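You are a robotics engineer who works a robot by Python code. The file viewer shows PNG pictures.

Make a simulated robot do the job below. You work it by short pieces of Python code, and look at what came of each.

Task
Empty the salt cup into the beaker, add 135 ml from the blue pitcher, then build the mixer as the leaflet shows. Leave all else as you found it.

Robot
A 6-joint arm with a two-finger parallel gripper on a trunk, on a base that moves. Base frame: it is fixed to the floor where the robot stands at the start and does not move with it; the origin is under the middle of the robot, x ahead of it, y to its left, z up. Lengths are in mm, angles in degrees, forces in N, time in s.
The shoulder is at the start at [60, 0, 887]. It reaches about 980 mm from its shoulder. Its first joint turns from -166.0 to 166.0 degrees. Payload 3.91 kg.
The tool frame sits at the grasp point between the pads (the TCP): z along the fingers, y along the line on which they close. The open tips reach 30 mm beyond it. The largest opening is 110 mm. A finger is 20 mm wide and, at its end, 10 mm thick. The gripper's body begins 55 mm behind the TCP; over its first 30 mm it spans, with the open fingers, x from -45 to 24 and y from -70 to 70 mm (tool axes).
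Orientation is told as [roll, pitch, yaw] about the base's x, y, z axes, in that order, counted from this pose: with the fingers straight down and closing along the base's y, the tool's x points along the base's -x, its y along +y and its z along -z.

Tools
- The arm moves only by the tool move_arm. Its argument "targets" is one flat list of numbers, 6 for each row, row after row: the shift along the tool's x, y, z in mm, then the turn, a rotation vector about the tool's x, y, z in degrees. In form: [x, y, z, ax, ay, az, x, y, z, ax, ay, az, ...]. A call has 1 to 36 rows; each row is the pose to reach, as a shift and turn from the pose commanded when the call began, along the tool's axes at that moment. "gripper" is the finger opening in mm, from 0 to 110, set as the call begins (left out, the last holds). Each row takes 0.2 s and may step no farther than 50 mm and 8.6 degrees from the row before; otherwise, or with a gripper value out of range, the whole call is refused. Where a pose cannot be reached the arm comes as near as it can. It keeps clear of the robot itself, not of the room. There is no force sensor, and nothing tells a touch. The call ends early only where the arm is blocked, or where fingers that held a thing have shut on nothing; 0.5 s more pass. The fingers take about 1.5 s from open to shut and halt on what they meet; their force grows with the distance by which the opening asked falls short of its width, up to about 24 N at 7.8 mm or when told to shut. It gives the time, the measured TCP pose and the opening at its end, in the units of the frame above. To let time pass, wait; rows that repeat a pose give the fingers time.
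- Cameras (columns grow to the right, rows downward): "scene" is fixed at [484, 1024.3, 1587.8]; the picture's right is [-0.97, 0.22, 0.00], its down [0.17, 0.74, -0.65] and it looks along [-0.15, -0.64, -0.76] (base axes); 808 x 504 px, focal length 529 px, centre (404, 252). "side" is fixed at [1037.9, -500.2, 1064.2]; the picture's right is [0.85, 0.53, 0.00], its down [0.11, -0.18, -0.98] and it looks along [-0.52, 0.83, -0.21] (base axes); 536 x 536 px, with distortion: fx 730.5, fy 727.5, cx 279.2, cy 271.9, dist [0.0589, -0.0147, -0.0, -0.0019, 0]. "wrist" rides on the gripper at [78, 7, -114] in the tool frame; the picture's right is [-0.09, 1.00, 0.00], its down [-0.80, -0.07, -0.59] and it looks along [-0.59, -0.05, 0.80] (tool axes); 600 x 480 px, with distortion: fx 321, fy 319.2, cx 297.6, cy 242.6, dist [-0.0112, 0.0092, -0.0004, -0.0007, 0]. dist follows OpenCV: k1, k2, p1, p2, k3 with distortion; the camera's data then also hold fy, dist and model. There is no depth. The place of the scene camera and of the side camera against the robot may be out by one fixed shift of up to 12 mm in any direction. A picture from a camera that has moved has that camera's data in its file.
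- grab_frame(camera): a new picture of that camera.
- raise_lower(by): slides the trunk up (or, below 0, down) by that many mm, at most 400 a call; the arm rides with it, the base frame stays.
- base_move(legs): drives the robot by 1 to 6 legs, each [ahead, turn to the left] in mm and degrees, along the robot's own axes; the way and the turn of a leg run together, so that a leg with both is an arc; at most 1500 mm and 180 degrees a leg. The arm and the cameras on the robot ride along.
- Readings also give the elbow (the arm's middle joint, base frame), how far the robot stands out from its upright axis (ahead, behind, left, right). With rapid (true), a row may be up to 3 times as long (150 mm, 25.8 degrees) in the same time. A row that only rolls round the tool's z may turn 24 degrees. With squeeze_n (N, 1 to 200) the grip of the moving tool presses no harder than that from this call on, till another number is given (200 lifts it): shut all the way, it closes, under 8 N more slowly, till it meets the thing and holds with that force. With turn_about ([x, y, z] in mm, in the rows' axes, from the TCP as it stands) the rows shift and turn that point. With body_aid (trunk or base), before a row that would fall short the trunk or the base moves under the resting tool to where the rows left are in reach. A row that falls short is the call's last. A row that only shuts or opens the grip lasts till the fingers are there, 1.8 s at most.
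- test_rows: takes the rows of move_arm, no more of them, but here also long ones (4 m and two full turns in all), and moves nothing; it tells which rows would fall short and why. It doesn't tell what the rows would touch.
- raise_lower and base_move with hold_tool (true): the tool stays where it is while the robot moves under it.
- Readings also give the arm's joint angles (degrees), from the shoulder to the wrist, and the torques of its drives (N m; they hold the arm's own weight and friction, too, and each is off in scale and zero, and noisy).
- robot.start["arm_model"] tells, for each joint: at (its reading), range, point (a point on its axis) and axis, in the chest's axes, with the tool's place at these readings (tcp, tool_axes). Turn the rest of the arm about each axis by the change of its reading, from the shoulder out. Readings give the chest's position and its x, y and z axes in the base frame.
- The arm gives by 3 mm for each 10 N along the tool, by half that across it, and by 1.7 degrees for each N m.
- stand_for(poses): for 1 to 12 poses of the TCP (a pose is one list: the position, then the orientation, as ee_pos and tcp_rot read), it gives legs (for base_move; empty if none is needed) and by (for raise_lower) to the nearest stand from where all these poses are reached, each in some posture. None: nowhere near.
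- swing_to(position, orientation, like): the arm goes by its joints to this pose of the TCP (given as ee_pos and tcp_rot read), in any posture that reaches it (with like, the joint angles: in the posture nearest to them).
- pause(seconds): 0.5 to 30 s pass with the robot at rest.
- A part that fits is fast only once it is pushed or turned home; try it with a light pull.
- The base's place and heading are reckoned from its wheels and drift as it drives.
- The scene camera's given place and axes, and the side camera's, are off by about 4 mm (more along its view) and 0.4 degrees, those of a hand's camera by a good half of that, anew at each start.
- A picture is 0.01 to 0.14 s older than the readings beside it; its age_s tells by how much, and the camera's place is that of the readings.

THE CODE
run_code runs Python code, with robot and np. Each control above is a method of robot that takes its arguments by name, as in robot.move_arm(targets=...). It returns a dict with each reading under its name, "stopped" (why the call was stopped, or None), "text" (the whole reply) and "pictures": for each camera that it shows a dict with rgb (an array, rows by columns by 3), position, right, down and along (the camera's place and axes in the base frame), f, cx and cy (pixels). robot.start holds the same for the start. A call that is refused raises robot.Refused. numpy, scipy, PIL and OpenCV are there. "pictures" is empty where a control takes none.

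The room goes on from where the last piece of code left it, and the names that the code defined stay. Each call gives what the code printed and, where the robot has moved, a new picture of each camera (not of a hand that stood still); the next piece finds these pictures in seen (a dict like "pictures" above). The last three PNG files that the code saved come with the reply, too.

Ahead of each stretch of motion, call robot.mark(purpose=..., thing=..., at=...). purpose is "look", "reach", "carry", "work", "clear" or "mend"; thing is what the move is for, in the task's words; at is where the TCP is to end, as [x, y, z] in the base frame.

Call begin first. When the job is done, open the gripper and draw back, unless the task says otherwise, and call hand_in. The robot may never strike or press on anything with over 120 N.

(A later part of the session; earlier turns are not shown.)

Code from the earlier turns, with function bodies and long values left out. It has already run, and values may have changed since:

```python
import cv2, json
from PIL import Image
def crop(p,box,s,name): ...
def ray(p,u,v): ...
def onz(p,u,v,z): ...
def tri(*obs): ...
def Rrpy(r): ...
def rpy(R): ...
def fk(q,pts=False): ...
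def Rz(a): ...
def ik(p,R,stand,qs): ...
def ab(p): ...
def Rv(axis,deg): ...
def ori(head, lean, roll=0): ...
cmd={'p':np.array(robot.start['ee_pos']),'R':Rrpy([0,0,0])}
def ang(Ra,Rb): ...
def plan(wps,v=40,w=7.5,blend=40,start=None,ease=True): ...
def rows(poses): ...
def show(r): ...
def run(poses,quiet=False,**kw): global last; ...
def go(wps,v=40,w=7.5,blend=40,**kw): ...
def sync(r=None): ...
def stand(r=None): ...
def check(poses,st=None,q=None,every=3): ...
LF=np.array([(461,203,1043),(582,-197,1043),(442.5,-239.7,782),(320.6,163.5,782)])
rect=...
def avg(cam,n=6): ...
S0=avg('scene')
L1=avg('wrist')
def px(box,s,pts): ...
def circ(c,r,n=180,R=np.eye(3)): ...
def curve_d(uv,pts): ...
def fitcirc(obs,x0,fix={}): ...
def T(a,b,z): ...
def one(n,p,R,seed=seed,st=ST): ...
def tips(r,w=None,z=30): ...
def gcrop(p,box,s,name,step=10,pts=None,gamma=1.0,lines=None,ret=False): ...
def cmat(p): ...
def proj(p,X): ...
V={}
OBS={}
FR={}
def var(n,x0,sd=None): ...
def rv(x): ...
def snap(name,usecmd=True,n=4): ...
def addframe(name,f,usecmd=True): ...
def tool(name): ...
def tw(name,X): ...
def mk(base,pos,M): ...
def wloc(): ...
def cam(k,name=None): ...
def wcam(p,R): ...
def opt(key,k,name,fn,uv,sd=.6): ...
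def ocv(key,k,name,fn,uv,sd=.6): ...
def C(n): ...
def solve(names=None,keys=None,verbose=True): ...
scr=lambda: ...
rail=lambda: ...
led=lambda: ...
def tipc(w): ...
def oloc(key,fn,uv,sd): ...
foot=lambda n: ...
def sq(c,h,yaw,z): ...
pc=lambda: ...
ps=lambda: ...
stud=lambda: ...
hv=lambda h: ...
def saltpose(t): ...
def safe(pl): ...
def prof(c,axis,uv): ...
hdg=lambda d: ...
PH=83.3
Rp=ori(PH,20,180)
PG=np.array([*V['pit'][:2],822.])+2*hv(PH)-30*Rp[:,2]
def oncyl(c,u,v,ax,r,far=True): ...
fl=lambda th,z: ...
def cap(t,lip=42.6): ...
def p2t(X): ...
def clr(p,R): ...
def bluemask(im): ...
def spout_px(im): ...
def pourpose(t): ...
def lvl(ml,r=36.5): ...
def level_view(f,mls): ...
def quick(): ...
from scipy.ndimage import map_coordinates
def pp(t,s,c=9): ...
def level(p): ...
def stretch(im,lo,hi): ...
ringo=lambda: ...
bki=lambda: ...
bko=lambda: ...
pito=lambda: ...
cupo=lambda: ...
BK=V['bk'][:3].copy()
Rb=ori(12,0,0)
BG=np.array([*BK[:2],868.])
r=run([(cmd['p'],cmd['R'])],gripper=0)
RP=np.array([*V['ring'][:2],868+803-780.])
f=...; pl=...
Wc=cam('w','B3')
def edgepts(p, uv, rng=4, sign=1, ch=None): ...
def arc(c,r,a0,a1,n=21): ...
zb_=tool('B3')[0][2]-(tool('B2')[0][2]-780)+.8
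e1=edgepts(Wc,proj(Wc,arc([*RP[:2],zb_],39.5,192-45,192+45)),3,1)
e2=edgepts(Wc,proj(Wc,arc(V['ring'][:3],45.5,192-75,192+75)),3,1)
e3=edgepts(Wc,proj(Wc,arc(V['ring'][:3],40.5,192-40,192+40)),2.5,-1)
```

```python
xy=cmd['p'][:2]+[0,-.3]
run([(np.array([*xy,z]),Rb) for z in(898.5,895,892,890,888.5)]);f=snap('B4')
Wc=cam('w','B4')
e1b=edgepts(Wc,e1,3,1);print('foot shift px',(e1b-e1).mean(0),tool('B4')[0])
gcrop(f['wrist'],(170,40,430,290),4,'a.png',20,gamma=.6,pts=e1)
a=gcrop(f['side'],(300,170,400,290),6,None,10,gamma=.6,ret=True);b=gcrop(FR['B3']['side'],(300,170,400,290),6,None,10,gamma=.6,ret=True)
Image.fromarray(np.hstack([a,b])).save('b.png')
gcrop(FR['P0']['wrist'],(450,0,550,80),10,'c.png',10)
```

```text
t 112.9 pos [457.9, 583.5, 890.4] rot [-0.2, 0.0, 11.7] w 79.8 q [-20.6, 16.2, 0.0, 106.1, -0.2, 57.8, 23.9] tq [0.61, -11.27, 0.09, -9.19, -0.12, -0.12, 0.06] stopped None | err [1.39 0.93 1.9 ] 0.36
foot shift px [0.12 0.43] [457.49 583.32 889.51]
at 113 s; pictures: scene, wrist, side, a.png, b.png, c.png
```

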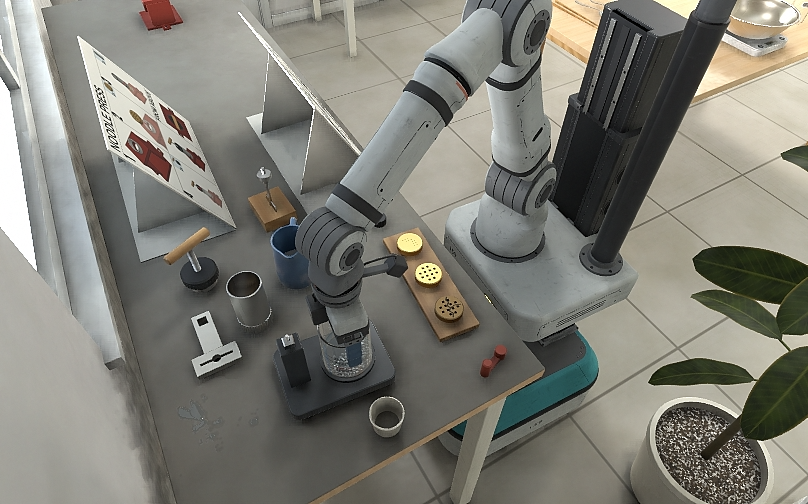

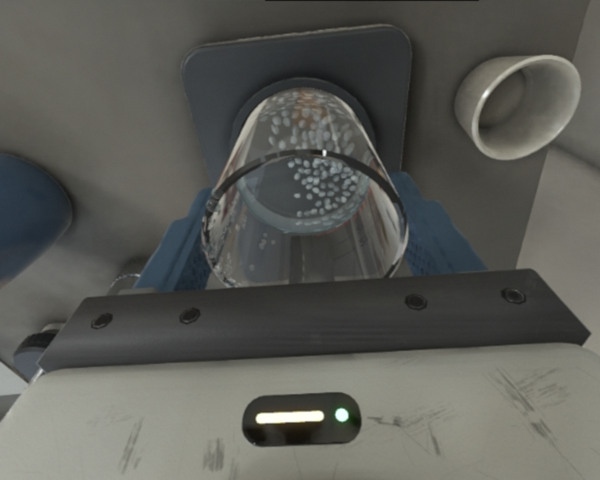

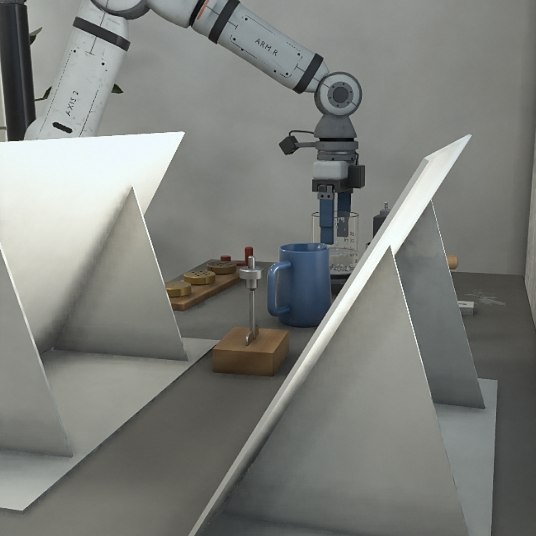

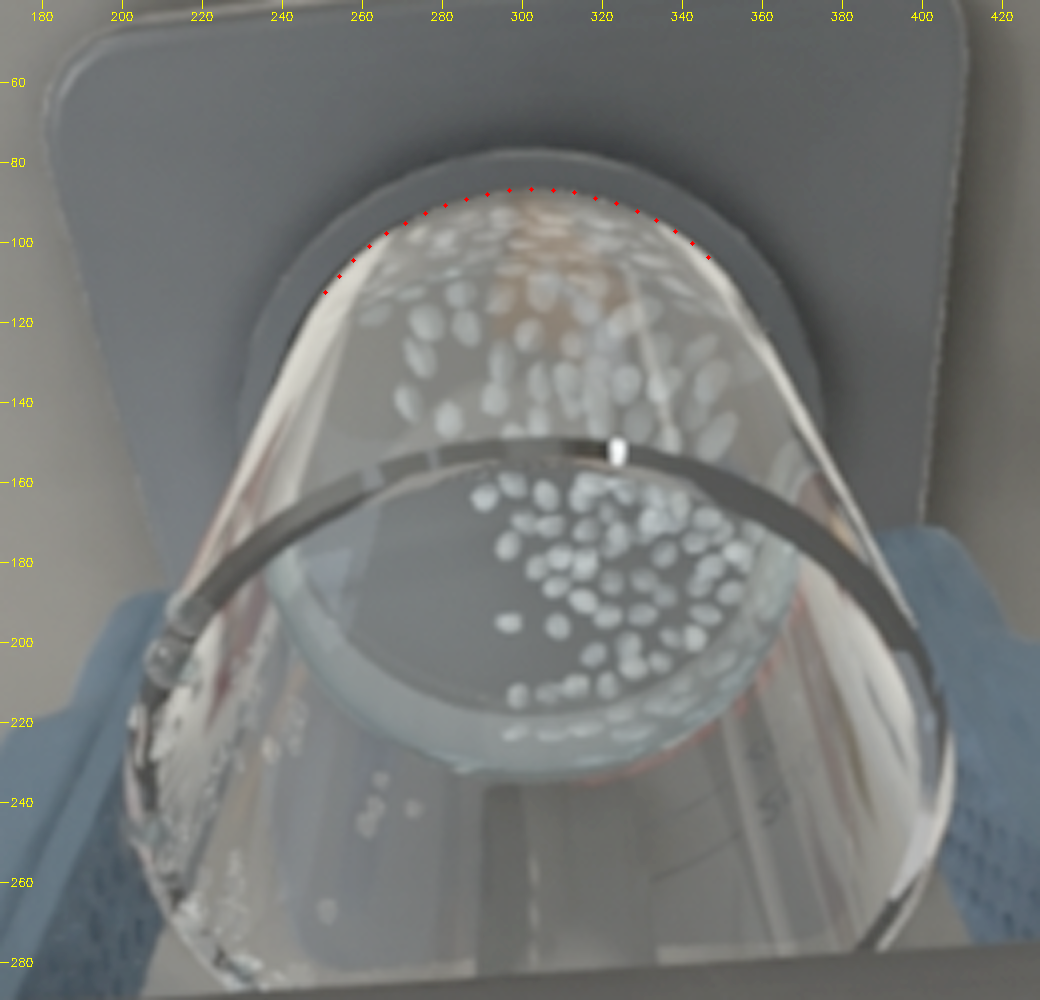

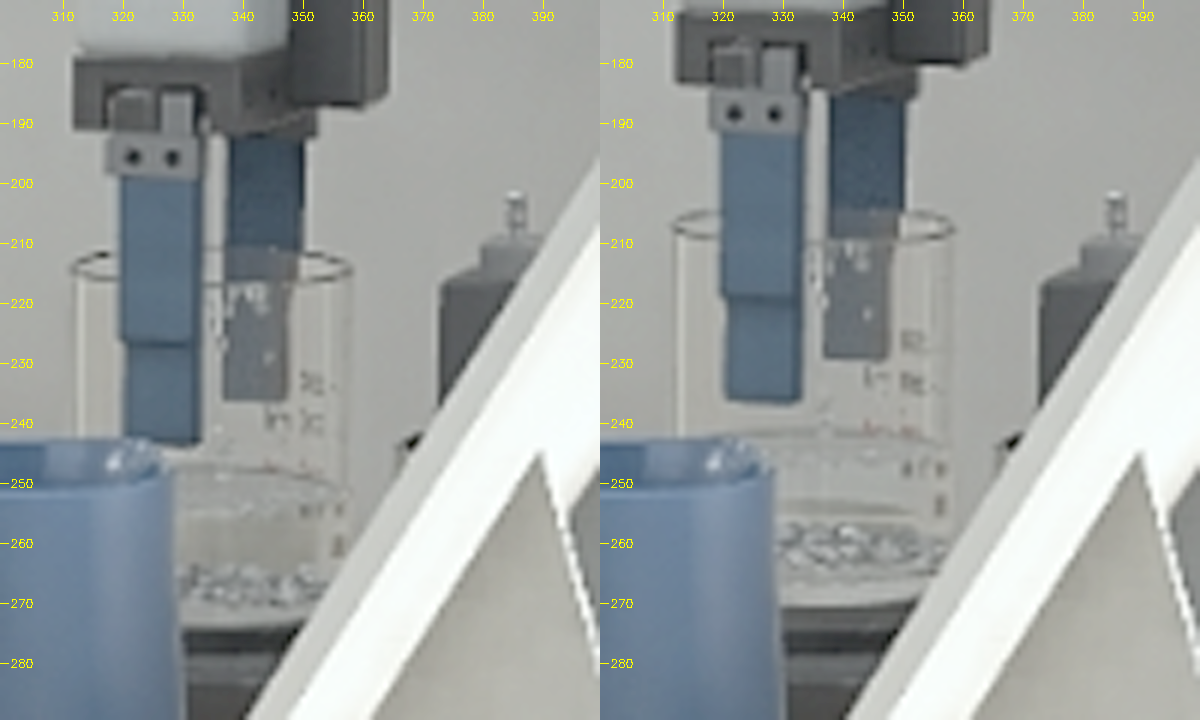

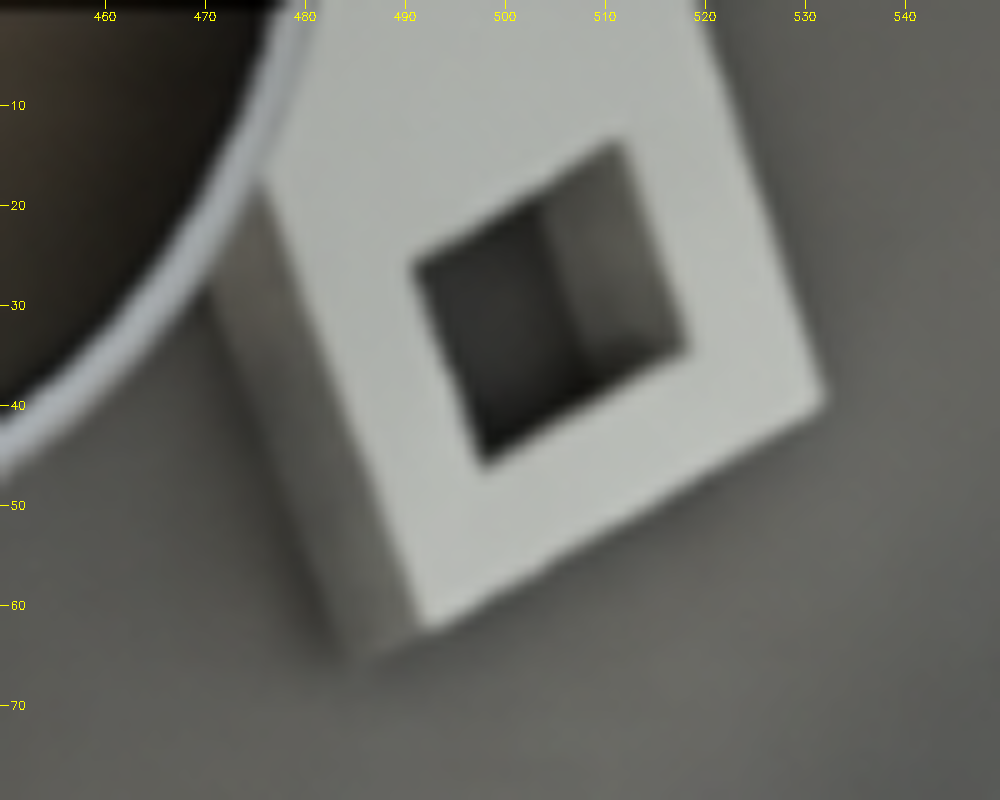

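```python
def shift(a,b,box):
    x0,y0,x1,y1=box;A=a['rgb'].mean(2).astype(np.float32);B=b['rgb'].mean(2).astype(np.float32)
    m=20;X0,Y0=max(x0-m,0),max(y0-m,0);res=cv2.matchTemplate(B[Y0:y1+m,X0:x1+m],A[y0:y1,x0:x1],cv2.TM_CCOEFF_NORMED);_,_,_,loc=cv2.minMaxLoc(res)
    M=np.array([[1,0,X0+loc[0]],[0,1,Y0+loc[1]]],np.float32)
    try: _,M=cv2.findTransformECC(A[y0:y1,x0:x1],B,M,cv2.MOTION_TRANSLATION,(3,60,1e-5),None,1)
    except Exception as e: print('ecc fail')
    return M[:,2]-[x0,y0]
robot.mark(purpose='work',thing='beaker',at=[*xy.tolist(),888])
run([(np.array([*xy,z]),Rb) for z in(886.5,884.5)]);f=snap('B5',False)
print('gripper shift',shift(FR['B4']['side'],f['side'],(308,172,368,204)),'beaker rim',shift(FR['B4']['side'],f['side'],(308,208,318,220)),'B3->B4',shift(FR['B3']['side'],FR['B4']['side'],(308,165,368,197)))
# bracket: square-hole centre x,y, heading to round hole, stem top z, head top z
var('br',[700,452,108,790,793]);var('brd',[85,15.5,16,8.7,16,40,29,2,7])  # L, stem half w, tail, half hole, head half w, head half len, slot half len, slot half w, bore r
def bw(X,n='br'):
    b=V[n];X=np.array(X,float);return np.c_[X[:,:2]@rv([0,0,b[2]])[:2,:2].T+b[:2],X[:,2]]
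def bpts(k):
    L,sw,tl,hh,hw,hl,sl,s2,br=V['brd'];z1,z2=V['br'][3:5]
    return {'hole':[[-hh,-hh,z1],[-hh,hh,z1],[hh,hh,z1],[hh,-hh,z1]],'tail':[[-tl,-sw,z1],[-tl,sw,z1]],
    'head':[[L-hw,-hl,z2],[L-hw,hl,z2],[L+hw,hl,z2],[L+hw,-hl,z2]],'slot':[[L-s2,-sl,z2],[L-s2,sl,z2],[L+s2,sl,z2],[L+s2,-sl,z2]],'bore':circ([L,0,z2],br,61),
    'e0':[[-tl,-sw,z1],[30,-sw,z1],[L,-sw,z1]],'e1':[[-tl,sw,z1],[30,sw,z1],[L,sw,z1]]}[k]
B=lambda k:(lambda:bw(bpts(k)))
opt('brS1','s',None,B('hole'),px((140,300),5,[(283,96),(330,79),(343,114),(296,131)]));opt('brS2','s',None,B('tail'),px((140,300),5,[(253,88),(345,53)]))
opt('brS3','s',None,B('head'),px((140,300),5,[(256,298),(477,204),(513,283),(287,385)]))
opt('brP1','w','P0',B('hole'),px((450,0),10,[(692,350),(483,472),(409,263),(621,133)]));opt('brP2','w','P0',B('tail'),px((450,0),10,[(830,402),(425,634)]))
opt('brB1','w','B0',B('head'),px((0,20),5,[(386,823),(82,369),(298,314),(573,785)]));opt('brB2','w','B0',B('slot'),px((0,20),5,[(431,753),(218,417),(248,410),(457,748)]))
ocv('brB3','w','B0',B('bore'),px((0,20),5,[(297,575),(310,612),(345,633),(394,605),(378,568),(345,550)]))
ocv('brB4','w','B0',B('e0'),px((0,20),5,[(10,765),(150,737),(295,708)]));ocv('brB5','w','B0',B('e1'),px((0,20),5,[(10,551),(165,516)]))
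solve(['br','brd','f_B0'],[k for k in OBS if k.startswith('br')])
```

```text
t 113.5 pos [458.0, 583.6, 890.4] rot [-0.2, 0.0, 11.7] w 79.8 q [-20.6, 16.3, 0.0, 106.0, -0.2, 57.8, 24.0] tq [-0.99, -9.35, 0.34, -4.29, 0.47, -0.02, 0.05] stopped None | err [1.49 1.03 5.9 ] 0.36
gripper shift [0.16 0.04] beaker rim [0.17 0.04] B3->B4 [-0.31  7.33]
br [699.17 451.69 107.96 792.91 793.36] +- [0.3 0.2 0.2 0.5 1.6]
brd [86.19 16.09 16.93  8.29 18.05 37.87 27.69  2.51  7.43] +- [1.2 0.2 0.4 0.1 0.3 0.3 0.3 0.3 0.2]
f_B0 [ 0.26  0.09  0.1  -0.01 -0.02  0.04] +- [0.4 0.4 0.5 0.1 0.1 0.1]
rms>1: {}
at 114 s; pictures: scene, wrist, side
```

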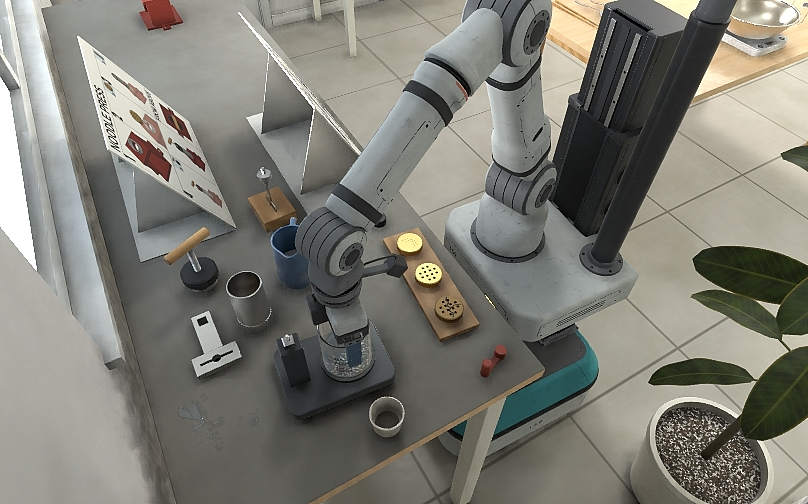

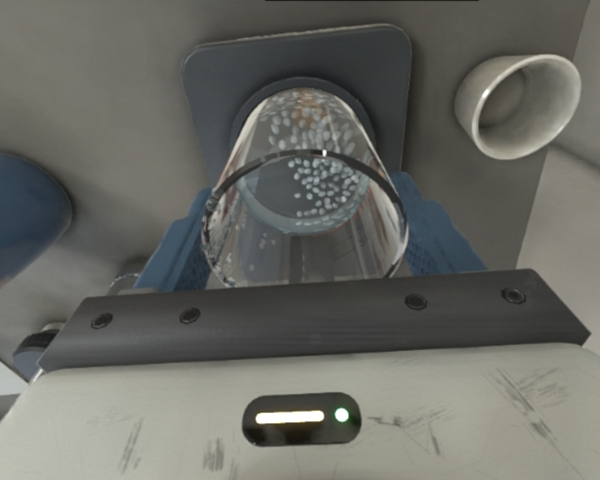

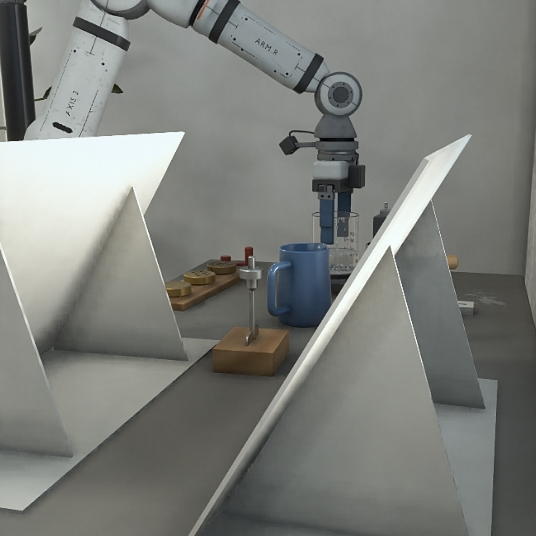

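```python
print('tube',fitcirc([(cam('s'),px((60,220),4,[(745,206),(690,228),(666,270),(685,301),(730,310),(785,287),(803,245),(785,215)])),(cam('w','P0'),px((160,20),4,[(860,5),(905,80),(970,127),(1040,140),(1120,121),(1190,72)]))],[609,455,880,28]))
BH=V['br'][2];Ra=ori(BH+180,17,180)
AG=bw([[52,0,785.0]])[0]-30*Ra[:,2]
Rpl=ori(12.2,17,180);print(ik(np.array([*V['post'][:2],940])-60*hv(12.2),Rpl,stand(),[-15,15,0,100,0,60,-150]))
robot.mark(purpose='clear',thing='beaker',at=[*xy.tolist(),975])
run([(np.array([*xy,889.5]),Rb)],gripper=96)
pl=plan([([*xy,950],Rb),([xy[0]+12,xy[1]-10,985],ori(20,0,0)),(AG+[-25,5,150],ori(BH+172,15,180)),(AG+[0,0,85],Ra)],v=36,w=8,blend=25)
check(pl,every=3);safe(pl)
robot.mark(purpose='reach',thing='mixer arm',at=AG.tolist())
run(pl[:3]);run(pl[3:],gripper=50);f=snap('A0')
Wc=cam('w','A0');cl=lambda X:np.r_[X,X[:1]]
gcrop(Wc,(180,0,420,260),4,'a.png',20,lines=[proj(Wc,cl(B(k)())) for k in('hole','head','slot','tail')])
```

```text
tube (array([607.25, 458.73, 884.72,  27.52]), 0.19)
(array([ -22.36,    9.41,    0.  ,  108.44,   -9.8 ,   47.1 , -149.05]), np.float64(1.559299689688997e-13))
t 114.3 pos [456.2, 583.7, 888.7] rot [-0.2, 0.0, 11.7] w 95.8 q [-20.7, 16.2, 0.0, 106.2, -0.2, 57.7, 24.0] tq [0.16, -12.15, -0.28, -8.47, 0.06, -0.03, 0.01] stopped None | err [-0.31  1.13 -0.8 ] 0.36
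0 [456.51 582.57 907.29] [-20.58  14.84   0.   105.03  -0.01  60.14  23.63]  dq 2
3 [481.67 568.48 983.5 ] [-17.77  13.7    0.    94.23  -0.61  73.06   7.41]  dq 9
6 [536.33 551.5  977.27] [-14.39  21.01   0.    84.95  -4.22  78.21 -18.4 ]  dq 8
9 [590.98 534.52 971.04] [-11.89  28.04   0.    75.41  -8.93  81.98 -43.6 ]  dq 8
12 [645.54 517.6  964.24] [ -9.76  34.67   0.    66.   -13.79  83.78 -68.8 ]  dq 8
15 [680.43 509.5  898.69] [ -8.79  39.9    0.    67.5  -17.52  75.08 -79.2 ]  dq 2
t 115.4 pos [467.9, 575.0, 973.1] rot [-0.3, -0.1, 18.1] w 95.8 q [-19.2, 12.6, 0.0, 97.4, -0.3, 70.1, 16.3] tq [0.36, -11.25, -0.31, -9.55, -0.03, -0.02, 0.04] stopped None | err [ 1.89 -0.45 -0.01] 0.32
t 118.4 pos [680.2, 508.9, 897.6] rot [0.1, 17.0, 108.0] w 50.7 q [-8.7, 40.1, 0.0, 67.4, -17.5, 75.0, -79.3] tq [0.19, -18.23, 0.03, -9.52, -0.39, -0.01, 0.07] stopped None | err [-0.23 -0.6  -1.09] 0.1
at 118 s; pictures: scene, wrist, side, a.png
```

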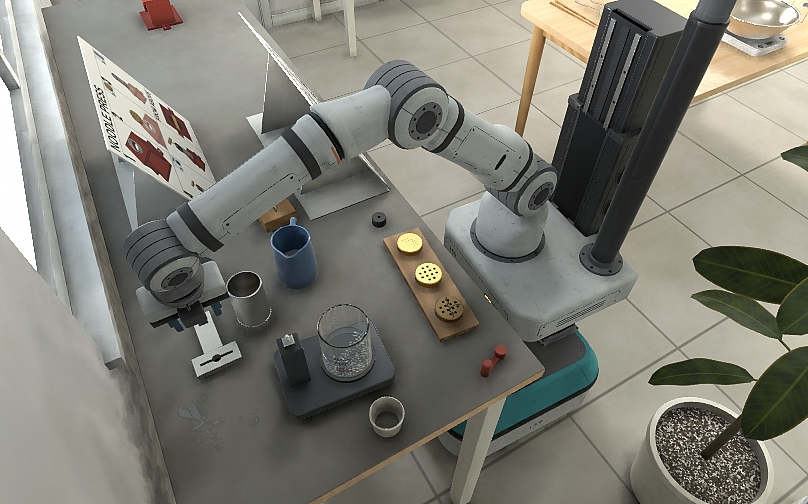

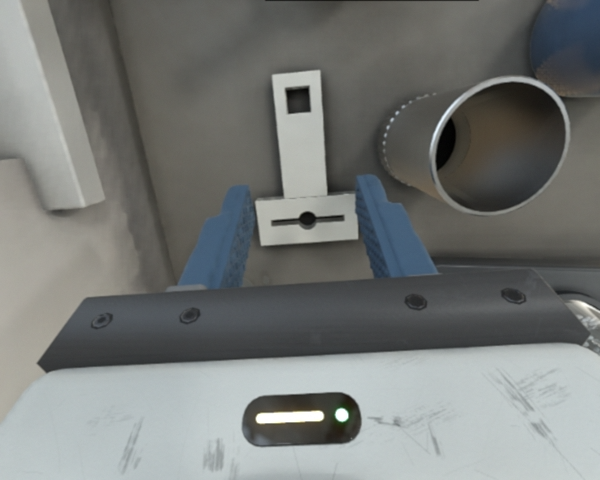

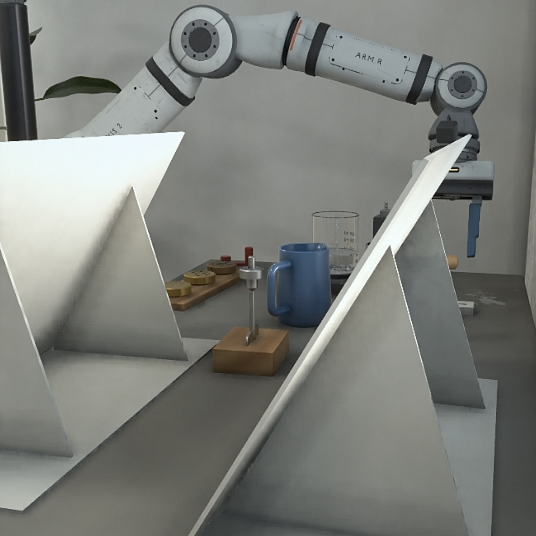

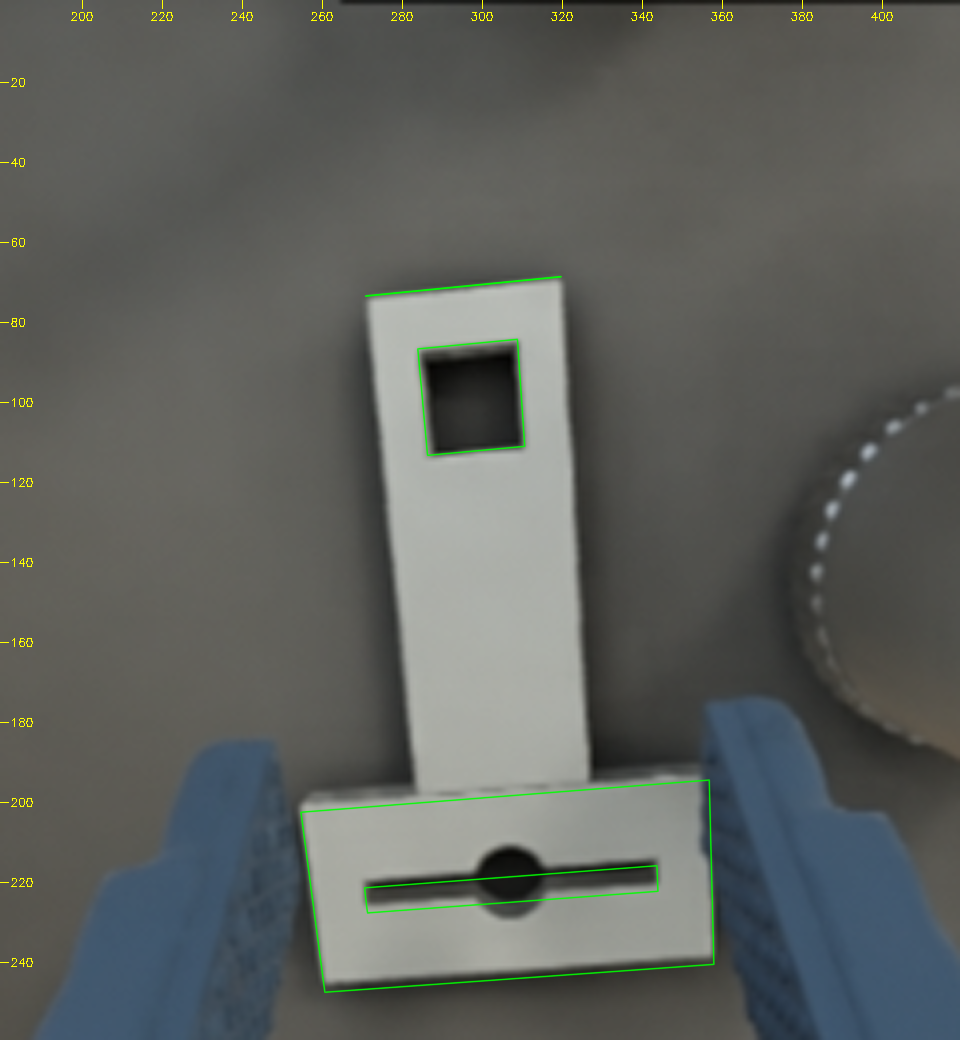

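```python
bx=(180,0)
opt('brA1','w','A0',B('hole'),px(bx,4,[(420,350),(517,341),(525,446),(429,455)]));opt('brA2','w','A0',B('tail'),px(bx,4,[(367,298),(562,279)]))
opt('brA3','w','A0',B('head'),px(bx,4,[(301,806),(709,775),(712,958),(325,985)]));opt('brA4','w','A0',B('slot'),px(bx,4,[(365,882),(658,860),(659,884),(367,906)]))
ocv('brA5','w','A0',B('e0'),px(bx,4,[(392,550),(415,785)]));ocv('brA6','w','A0',B('e1'),px(bx,4,[(577,550),(589,775)]))
solve(['br','brd','f_B0','f_A0','f_P0'],[k for k in OBS if k.startswith('br') or k=='pitP0'])
gcrop(Wc,(400,50,600,240),4,'a.png',20)
tb,_=fitcirc([(cam('s'),px((60,220),4,[(745,206),(690,228),(666,270),(685,301),(730,310),(785,287),(803,245),(785,215)])),(cam('w','P0'),px((160,20),4,[(860,5),(905,80),(970,127),(1040,140),(1120,121),(1190,72)])),(cam('w','A0'),[(518,78),(568,132),(482,213.5),(432,158)])],[609,455,880,28]);print(tb,_)
BODY=np.array([[x,y,z] for x in np.linspace(-22.5,22.5,10) for y in(-55.5,55.5) for z in range(-75,-54,2)]+[[x,y,z] for x in np.linspace(-25,25,10) for y in(-57,57) for z in range(-100,-73,2)])
for d,l in[(52,17),(52,20),(53,20),(52,23)]:
    R=ori(V['br'][2]+180,l,180);p=bw([[d,0,785.0]])[0]-30*R[:,2];X=BODY@R.T+p
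    print(d,l,np.hypot(np.maximum(np.hypot(*(X[:,:2]-tb[:2]).T)-tb[3]-1.3,0),np.maximum(X[:,2]-tb[2],0)).min())
```

```text
br [699.11 451.68 107.89 792.62 792.17] +- [0.3 0.3 0.1 0.7 0.6]
brd [85.28 16.09 16.8   8.23 18.05 37.97 27.86  2.44  7.46] +- [0.3 0.1 0.2 0.1 0.2 0.2 0.2 0.2 0.2]
f_B0 [ 0.18  0.04  0.06 -0.01 -0.01  0.04] +- [0.4 0.4 0.5 0.1 0.1 0.1]
f_A0 [ 0.15 -0.07  0.14 -0.01 -0.01 -0.  ] +- [0.3 0.3 0.5 0.1 0.1 0.1]
f_P0 [ 0.13 -0.02 -0.13 -0.01  0.03  0.02] +- [0.2 0.2 0.4 0.1 0.1 0.1]
rms>1: {}
[607.27 458.86 884.92  27.77] 0.27
52 17 6.8928110322907274
52 20 9.671772642382695
53 20 10.321742667888156
52 23 12.756445556641015
at 118 s; pictures: a.png
```

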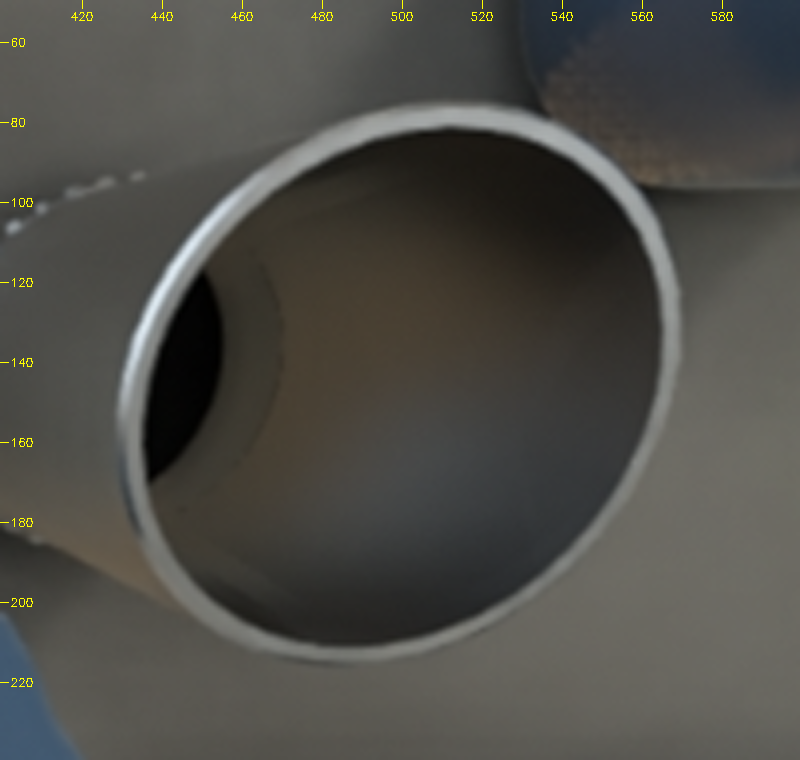

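```python
BH=V['br'][2];Ra=ori(BH+180,18.5,180)
AG=bw([[52,0,785.3]])[0]-30*Ra[:,2]
pl=plan([(AG+[0,0,6],Ra)],v=30)+[(AG,Ra)]
run(pl);f=snap('A1')
r=run([(AG,Ra)],gripper=0);f=snap('A2')
Wc=cam('w','A2')
gcrop(Wc,(200,0,410,290),4,'a.png',20,lines=[proj(Wc,cl(B(k)())) for k in('hole','head','slot','tail')])
```

```text
t 119.9 pos [682.1, 510.9, 813.0] rot [-0.1, 18.4, 107.9] w 50.7 q [-9.2, 44.6, 0.0, 73.1, -20.2, 65.7, -74.7] tq [0.44, -19.0, 0.22, -9.24, -0.33, 0.1, -0.06] stopped None | err [ 1.89  0.67 -0.75] 0.14
t 120.6 pos [682.6, 511.0, 812.9] rot [0.0, 18.4, 107.9] w 31.3 q [-9.2, 44.7, 0.0, 72.9, -20.1, 65.8, -74.8] tq [0.16, -19.14, 0.28, -9.87, -0.46, 0.11, 0.0] stopped None | err [ 2.39  0.77 -0.85] 0.1
at 121 s; pictures: scene, wrist, side, a.png
```

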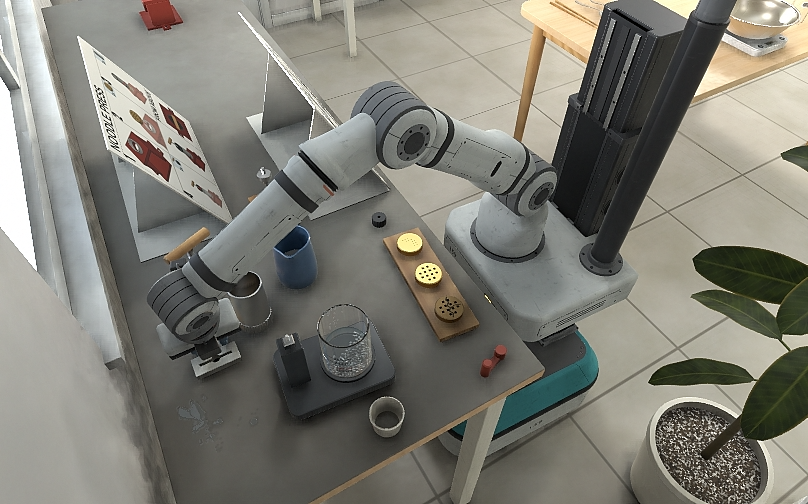

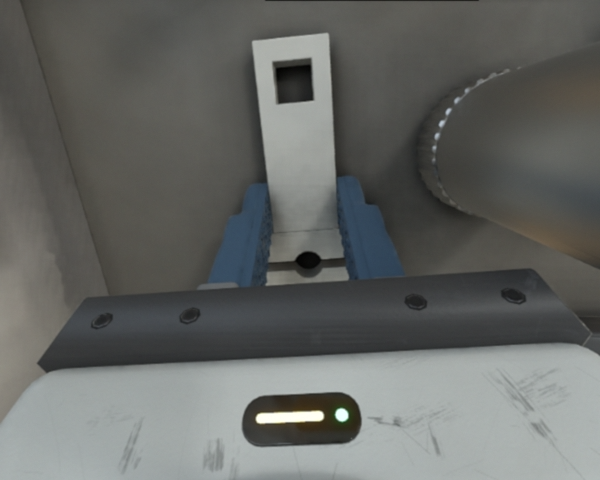

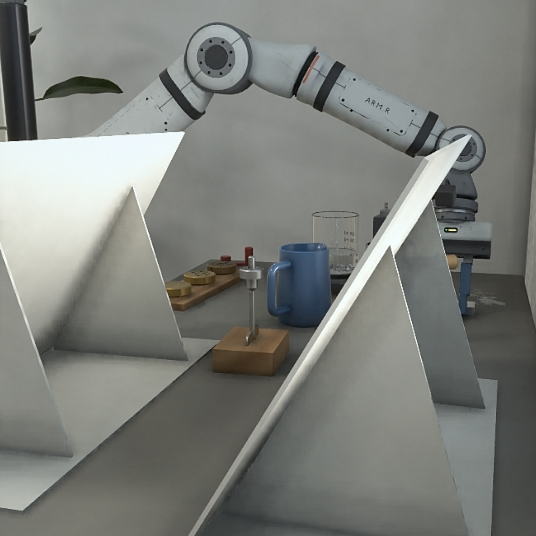

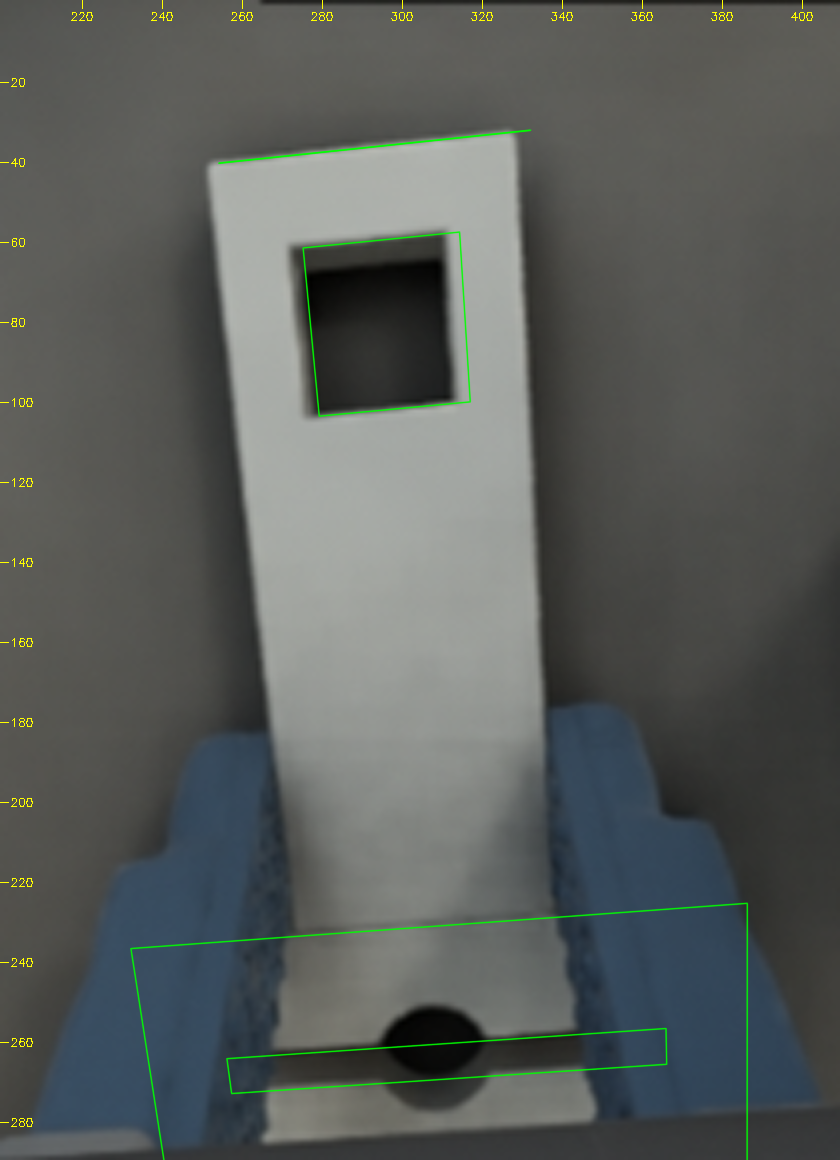

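```python
HOLE_T=Ra.T@(bw([[-.3,0,780.3]])[0]-AG)   # underside centre of the square hole in the tool frame
MH=12.1;Rpl=ori(MH,18.5,180)
def apose(z,dx=0,dy=0): return np.array([V['post'][0]+dx,V['post'][1]+dy,z])-Rpl@HOLE_T,Rpl
pl=[(AG+[0,0,5],Ra)]+plan([(AG+[0,0,125],Ra),(AG+[-30,25,165],ori(BH+190,18.5,180)),apose(948),apose(930)],v=32,w=7.5,blend=20,start=(AG+[0,0,5],Ra))+[apose(923),apose(918)]
check(pl,every=4);safe(pl)
robot.mark(purpose='carry',thing='mixer arm',at=apose(903.6)[0].tolist())
run(pl);f=snap('A3');Wc=cam('w','A3')
gcrop(Wc,(235,15,350,130),9,'a.png',10,lines=[proj(Wc,cl(ps()))])
print(shift(FR['A2']['wrist'],f['wrist'],(245,28,335,50)))
gcrop(f['scene'],(265,290,375,390),9,'b.png',20,gamma=.7)
gcrop(f['side'],(305,170,405,250),10,'c.png',20,gamma=.7)
```

```text
0 [680.21 510.23 818.75] [ -9.3   43.84   0.    73.4  -20.15  66.27 -74.78]  dq 1
4 [679.01 511.23 929.8 ] [ -9.43  38.95   0.    64.57 -18.74  79.13 -79.8 ]  dq 4
8 [615.97 545.72 979.29] [-14.82  26.69   0.    77.39 -18.93  72.58 -97.69]  dq 5
12 [547.05 566.84 980.38] [ -19.03   15.38    0.     94.08  -16.68   59.84 -121.51]  dq 6
16 [481.14 587.04 975.85] [ -22.67    7.05    0.    105.8   -10.5    50.94 -148.09]  dq 6
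19 [479.24 587.62 951.45] [ -22.77    7.97    0.    108.62  -10.84   47.15 -148.03]  dq 1
t 125.1 pos [480.0, 588.2, 951.8] rot [0.0, 18.7, -167.6] w 31.1 q [-22.7, 8.3, 0.0, 108.5, -10.9, 46.8, -148.2] tq [0.21, -10.76, -0.01, -10.56, -0.01, -0.23, -0.04] stopped None | err [0.76 0.58 0.35] 0.36
[0.43 0.18]
at 125 s; pictures: scene, wrist, side, a.png, b.png, c.png
```

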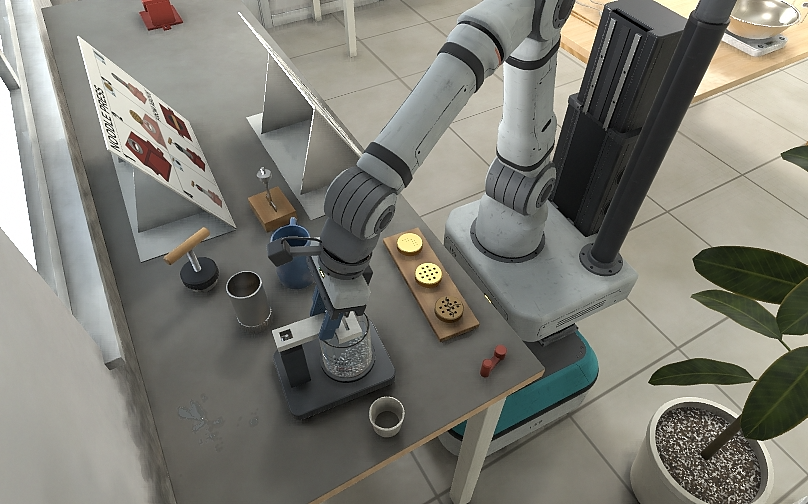

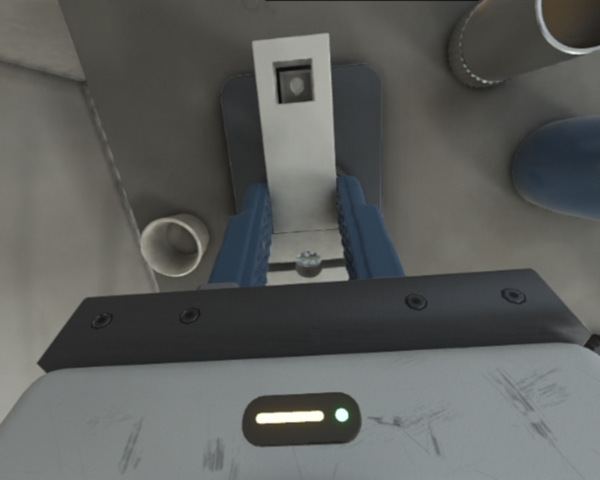

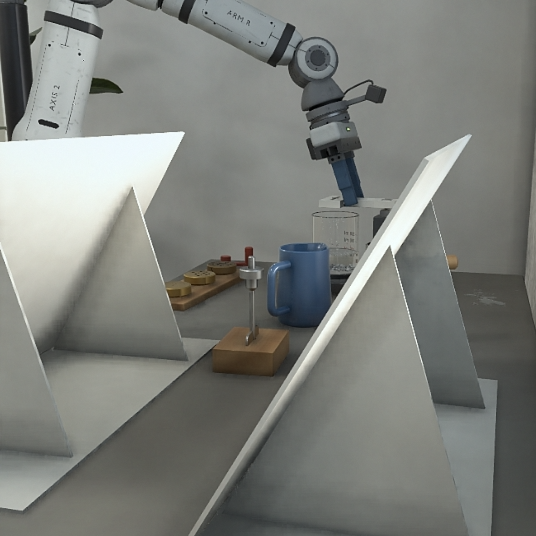

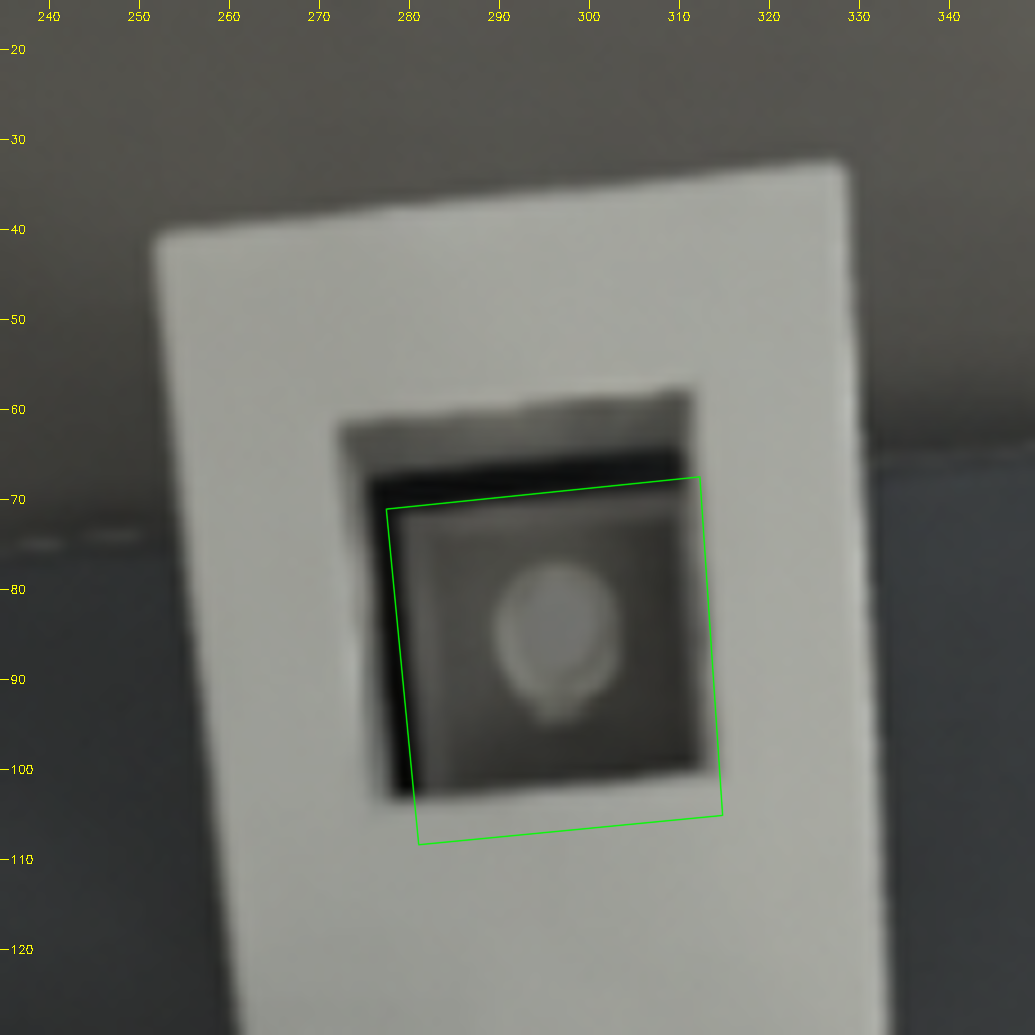

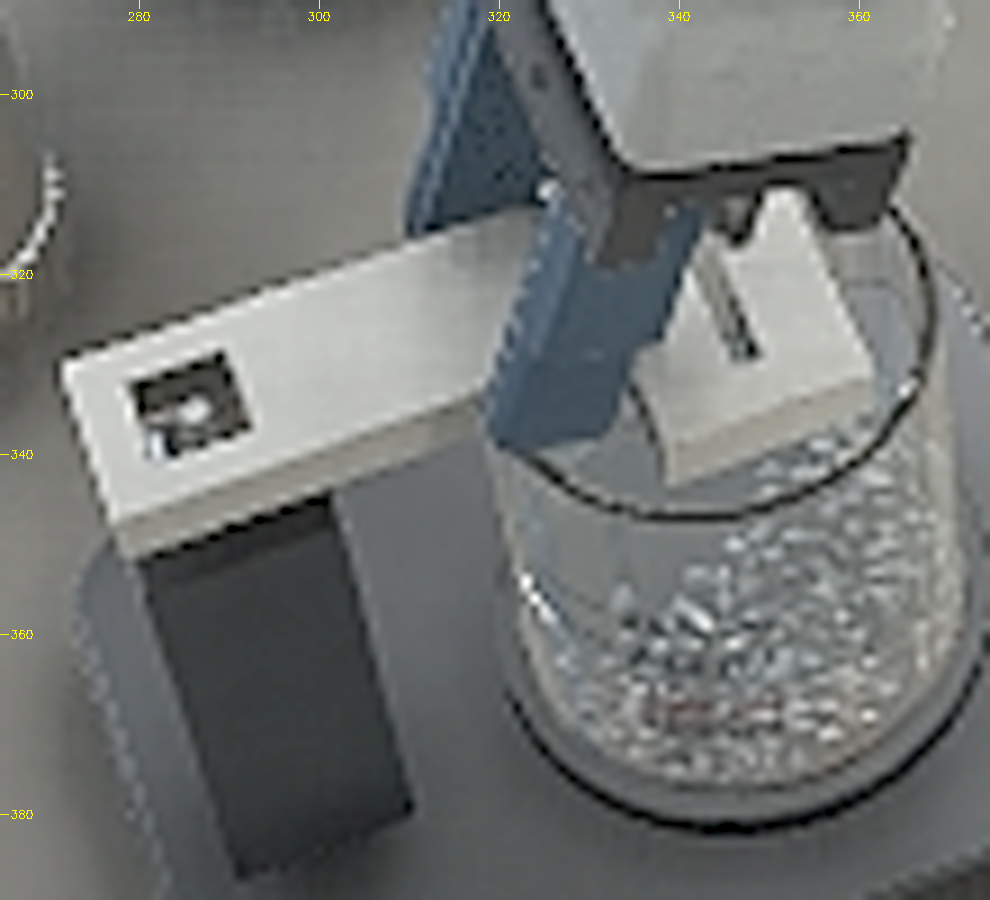

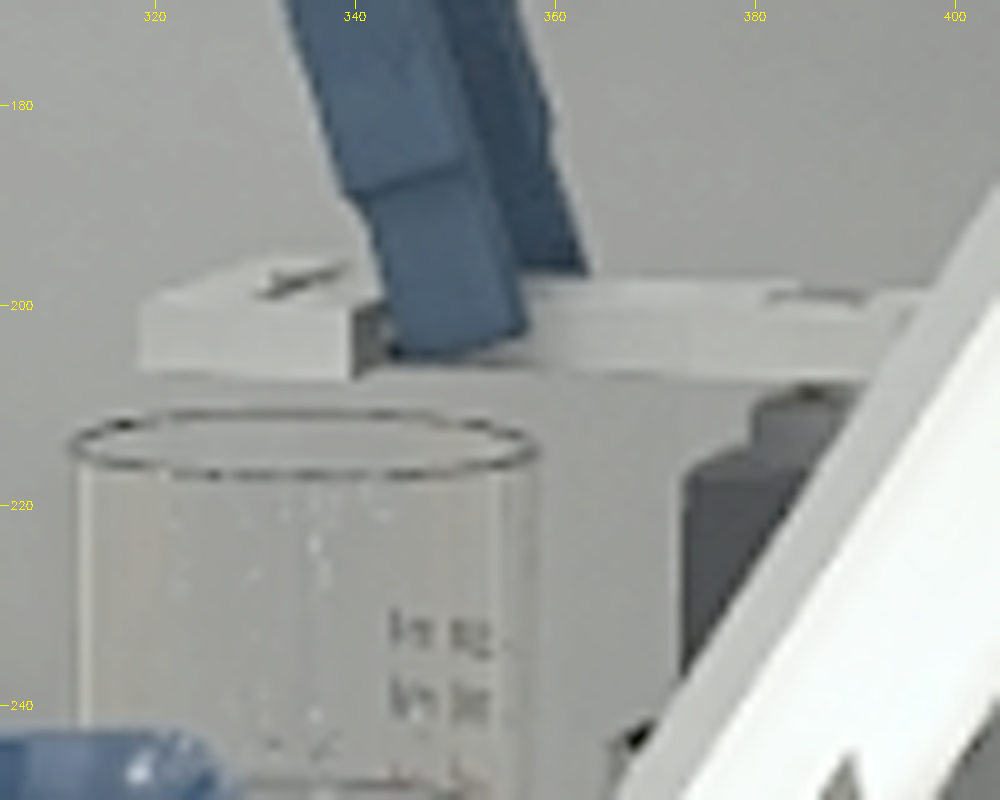

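```python
bx=(235,15);zt_=tool('A3')[0][2]-(tool('A2')[0][2]-792.4)
Hh=np.array([onz(Wc,u,v,zt_) for u,v in px(bx,9,[(334,420),(697,384),(721,776),(371,807)])]);print('hole',Hh.mean(0),np.linalg.norm(Hh-np.roll(Hh,1,0),axis=1))
Hb=np.array([onz(Wc,u,v,zt_-12) for u,v in px(bx,9,[(367,478),(684,446)])]);print('hole bottom corners',Hb,'top',Hh[:2])
st=onz(Wc,*px(bx,9,[(555,624)])[0],926.4);print('stud',st)
print('square corner',onz(Wc,*px(bx,9,[(396,513)])[0],912.5),'edge',onz(Wc,*px(bx,9,[(423,795)])[0],912.5),onz(Wc,*px(bx,9,[(680,488)])[0],912.5))
def linepts(p,a,b,n=15,rng=3,sign=1):
    g=cv2.GaussianBlur(p['rgb'].astype(float).mean(2),(0,0),.7);a=np.array(a,float);b=np.array(b,float);t=(b-a)/np.linalg.norm(b-a);nn=np.array([-t[1],t[0]]);s=np.arange(-rng,rng+.01,.1);out=[]
    for q in np.linspace(a,b,n):
        pr=np.mean([map_coordinates(g,(q+s[:,None]*nn+k*t).T[::-1],order=3) for k in(-1,0,1)],0);out.append(q+s[np.argmax(np.gradient(pr)*sign)]*nn)
    return np.array(out)
def linedir(c,uv,z):
    X=np.array([onz(c,u,v,z) for u,v in uv]);m=X.mean(0);d=np.linalg.svd(X-m)[2][0];return round(hdg(d)%180,2),m
print('stem L',linedir(Wc,linepts(Wc,(253,50),(266,170),sign=-1),zt_),'stem R',linedir(Wc,linepts(Wc,(329,45),(335.5,168),sign=1),zt_))
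Sc=cam('s');print('base edges scene',linedir(Sc,linepts(S0,(306,338),(358,319.5),sign=-1),802.5),linedir(Sc,linepts(S0,(306,413),(385,378.5),sign=-1,rng=2),802.5))
print('base edge C2',linedir(cam('w','C2'),linepts(FR['C2']['wrist'],(10,89.5),(160,130),sign=-1,rng=2.5),802.5))
a=gcrop(FR['H1']['wrist'],(475,125,530,180),12,None,10,ret=True);b=gcrop(FR['C2']['wrist'],(20,215,75,270),12,None,10,ret=True)
Image.fromarray(np.hstack([a,b])).save('a.png')
a=gcrop(L1,(415,55,460,100),14,None,10,ret=True,gamma=.6);b=gcrop(S0,(364,205,394,235),21,None,10,ret=True,gamma=.6)
Image.fromarray(np.hstack([a,b])).save('b.png')
Image.fromarray(rect(L1,LF,2800,2000)[240:1100,1340:2640]).save('c.png')
```

```text
hole [539.91 601.27 930.74] [16.9  17.04 16.96 17.03]
hole bottom corners [[546.32 610.95 918.74]
 [549.77 595.18 918.74]] top [[546.39 611.37 930.74]
 [549.99 594.72 930.74]]
stud [539.68 600.21 926.4 ]
square corner [545.98 609.97 912.5 ] edge [532.4  606.97 912.5 ] [549.03 595.23 912.5 ]
stem L (np.float64(12.2), array([526.06, 614.75, 930.74])) stem R (np.float64(12.26), array([531.58, 583.09, 930.74]))
base edges scene (np.float64(12.2), array([475. , 521.4, 802.5])) (np.float64(12.07), array([468.42, 651.06, 802.5 ]))
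base edge C2 (np.float64(12.07), array([477.44, 653.85, 802.5 ]))
at 125 s; pictures: a.png, b.png, c.png
```

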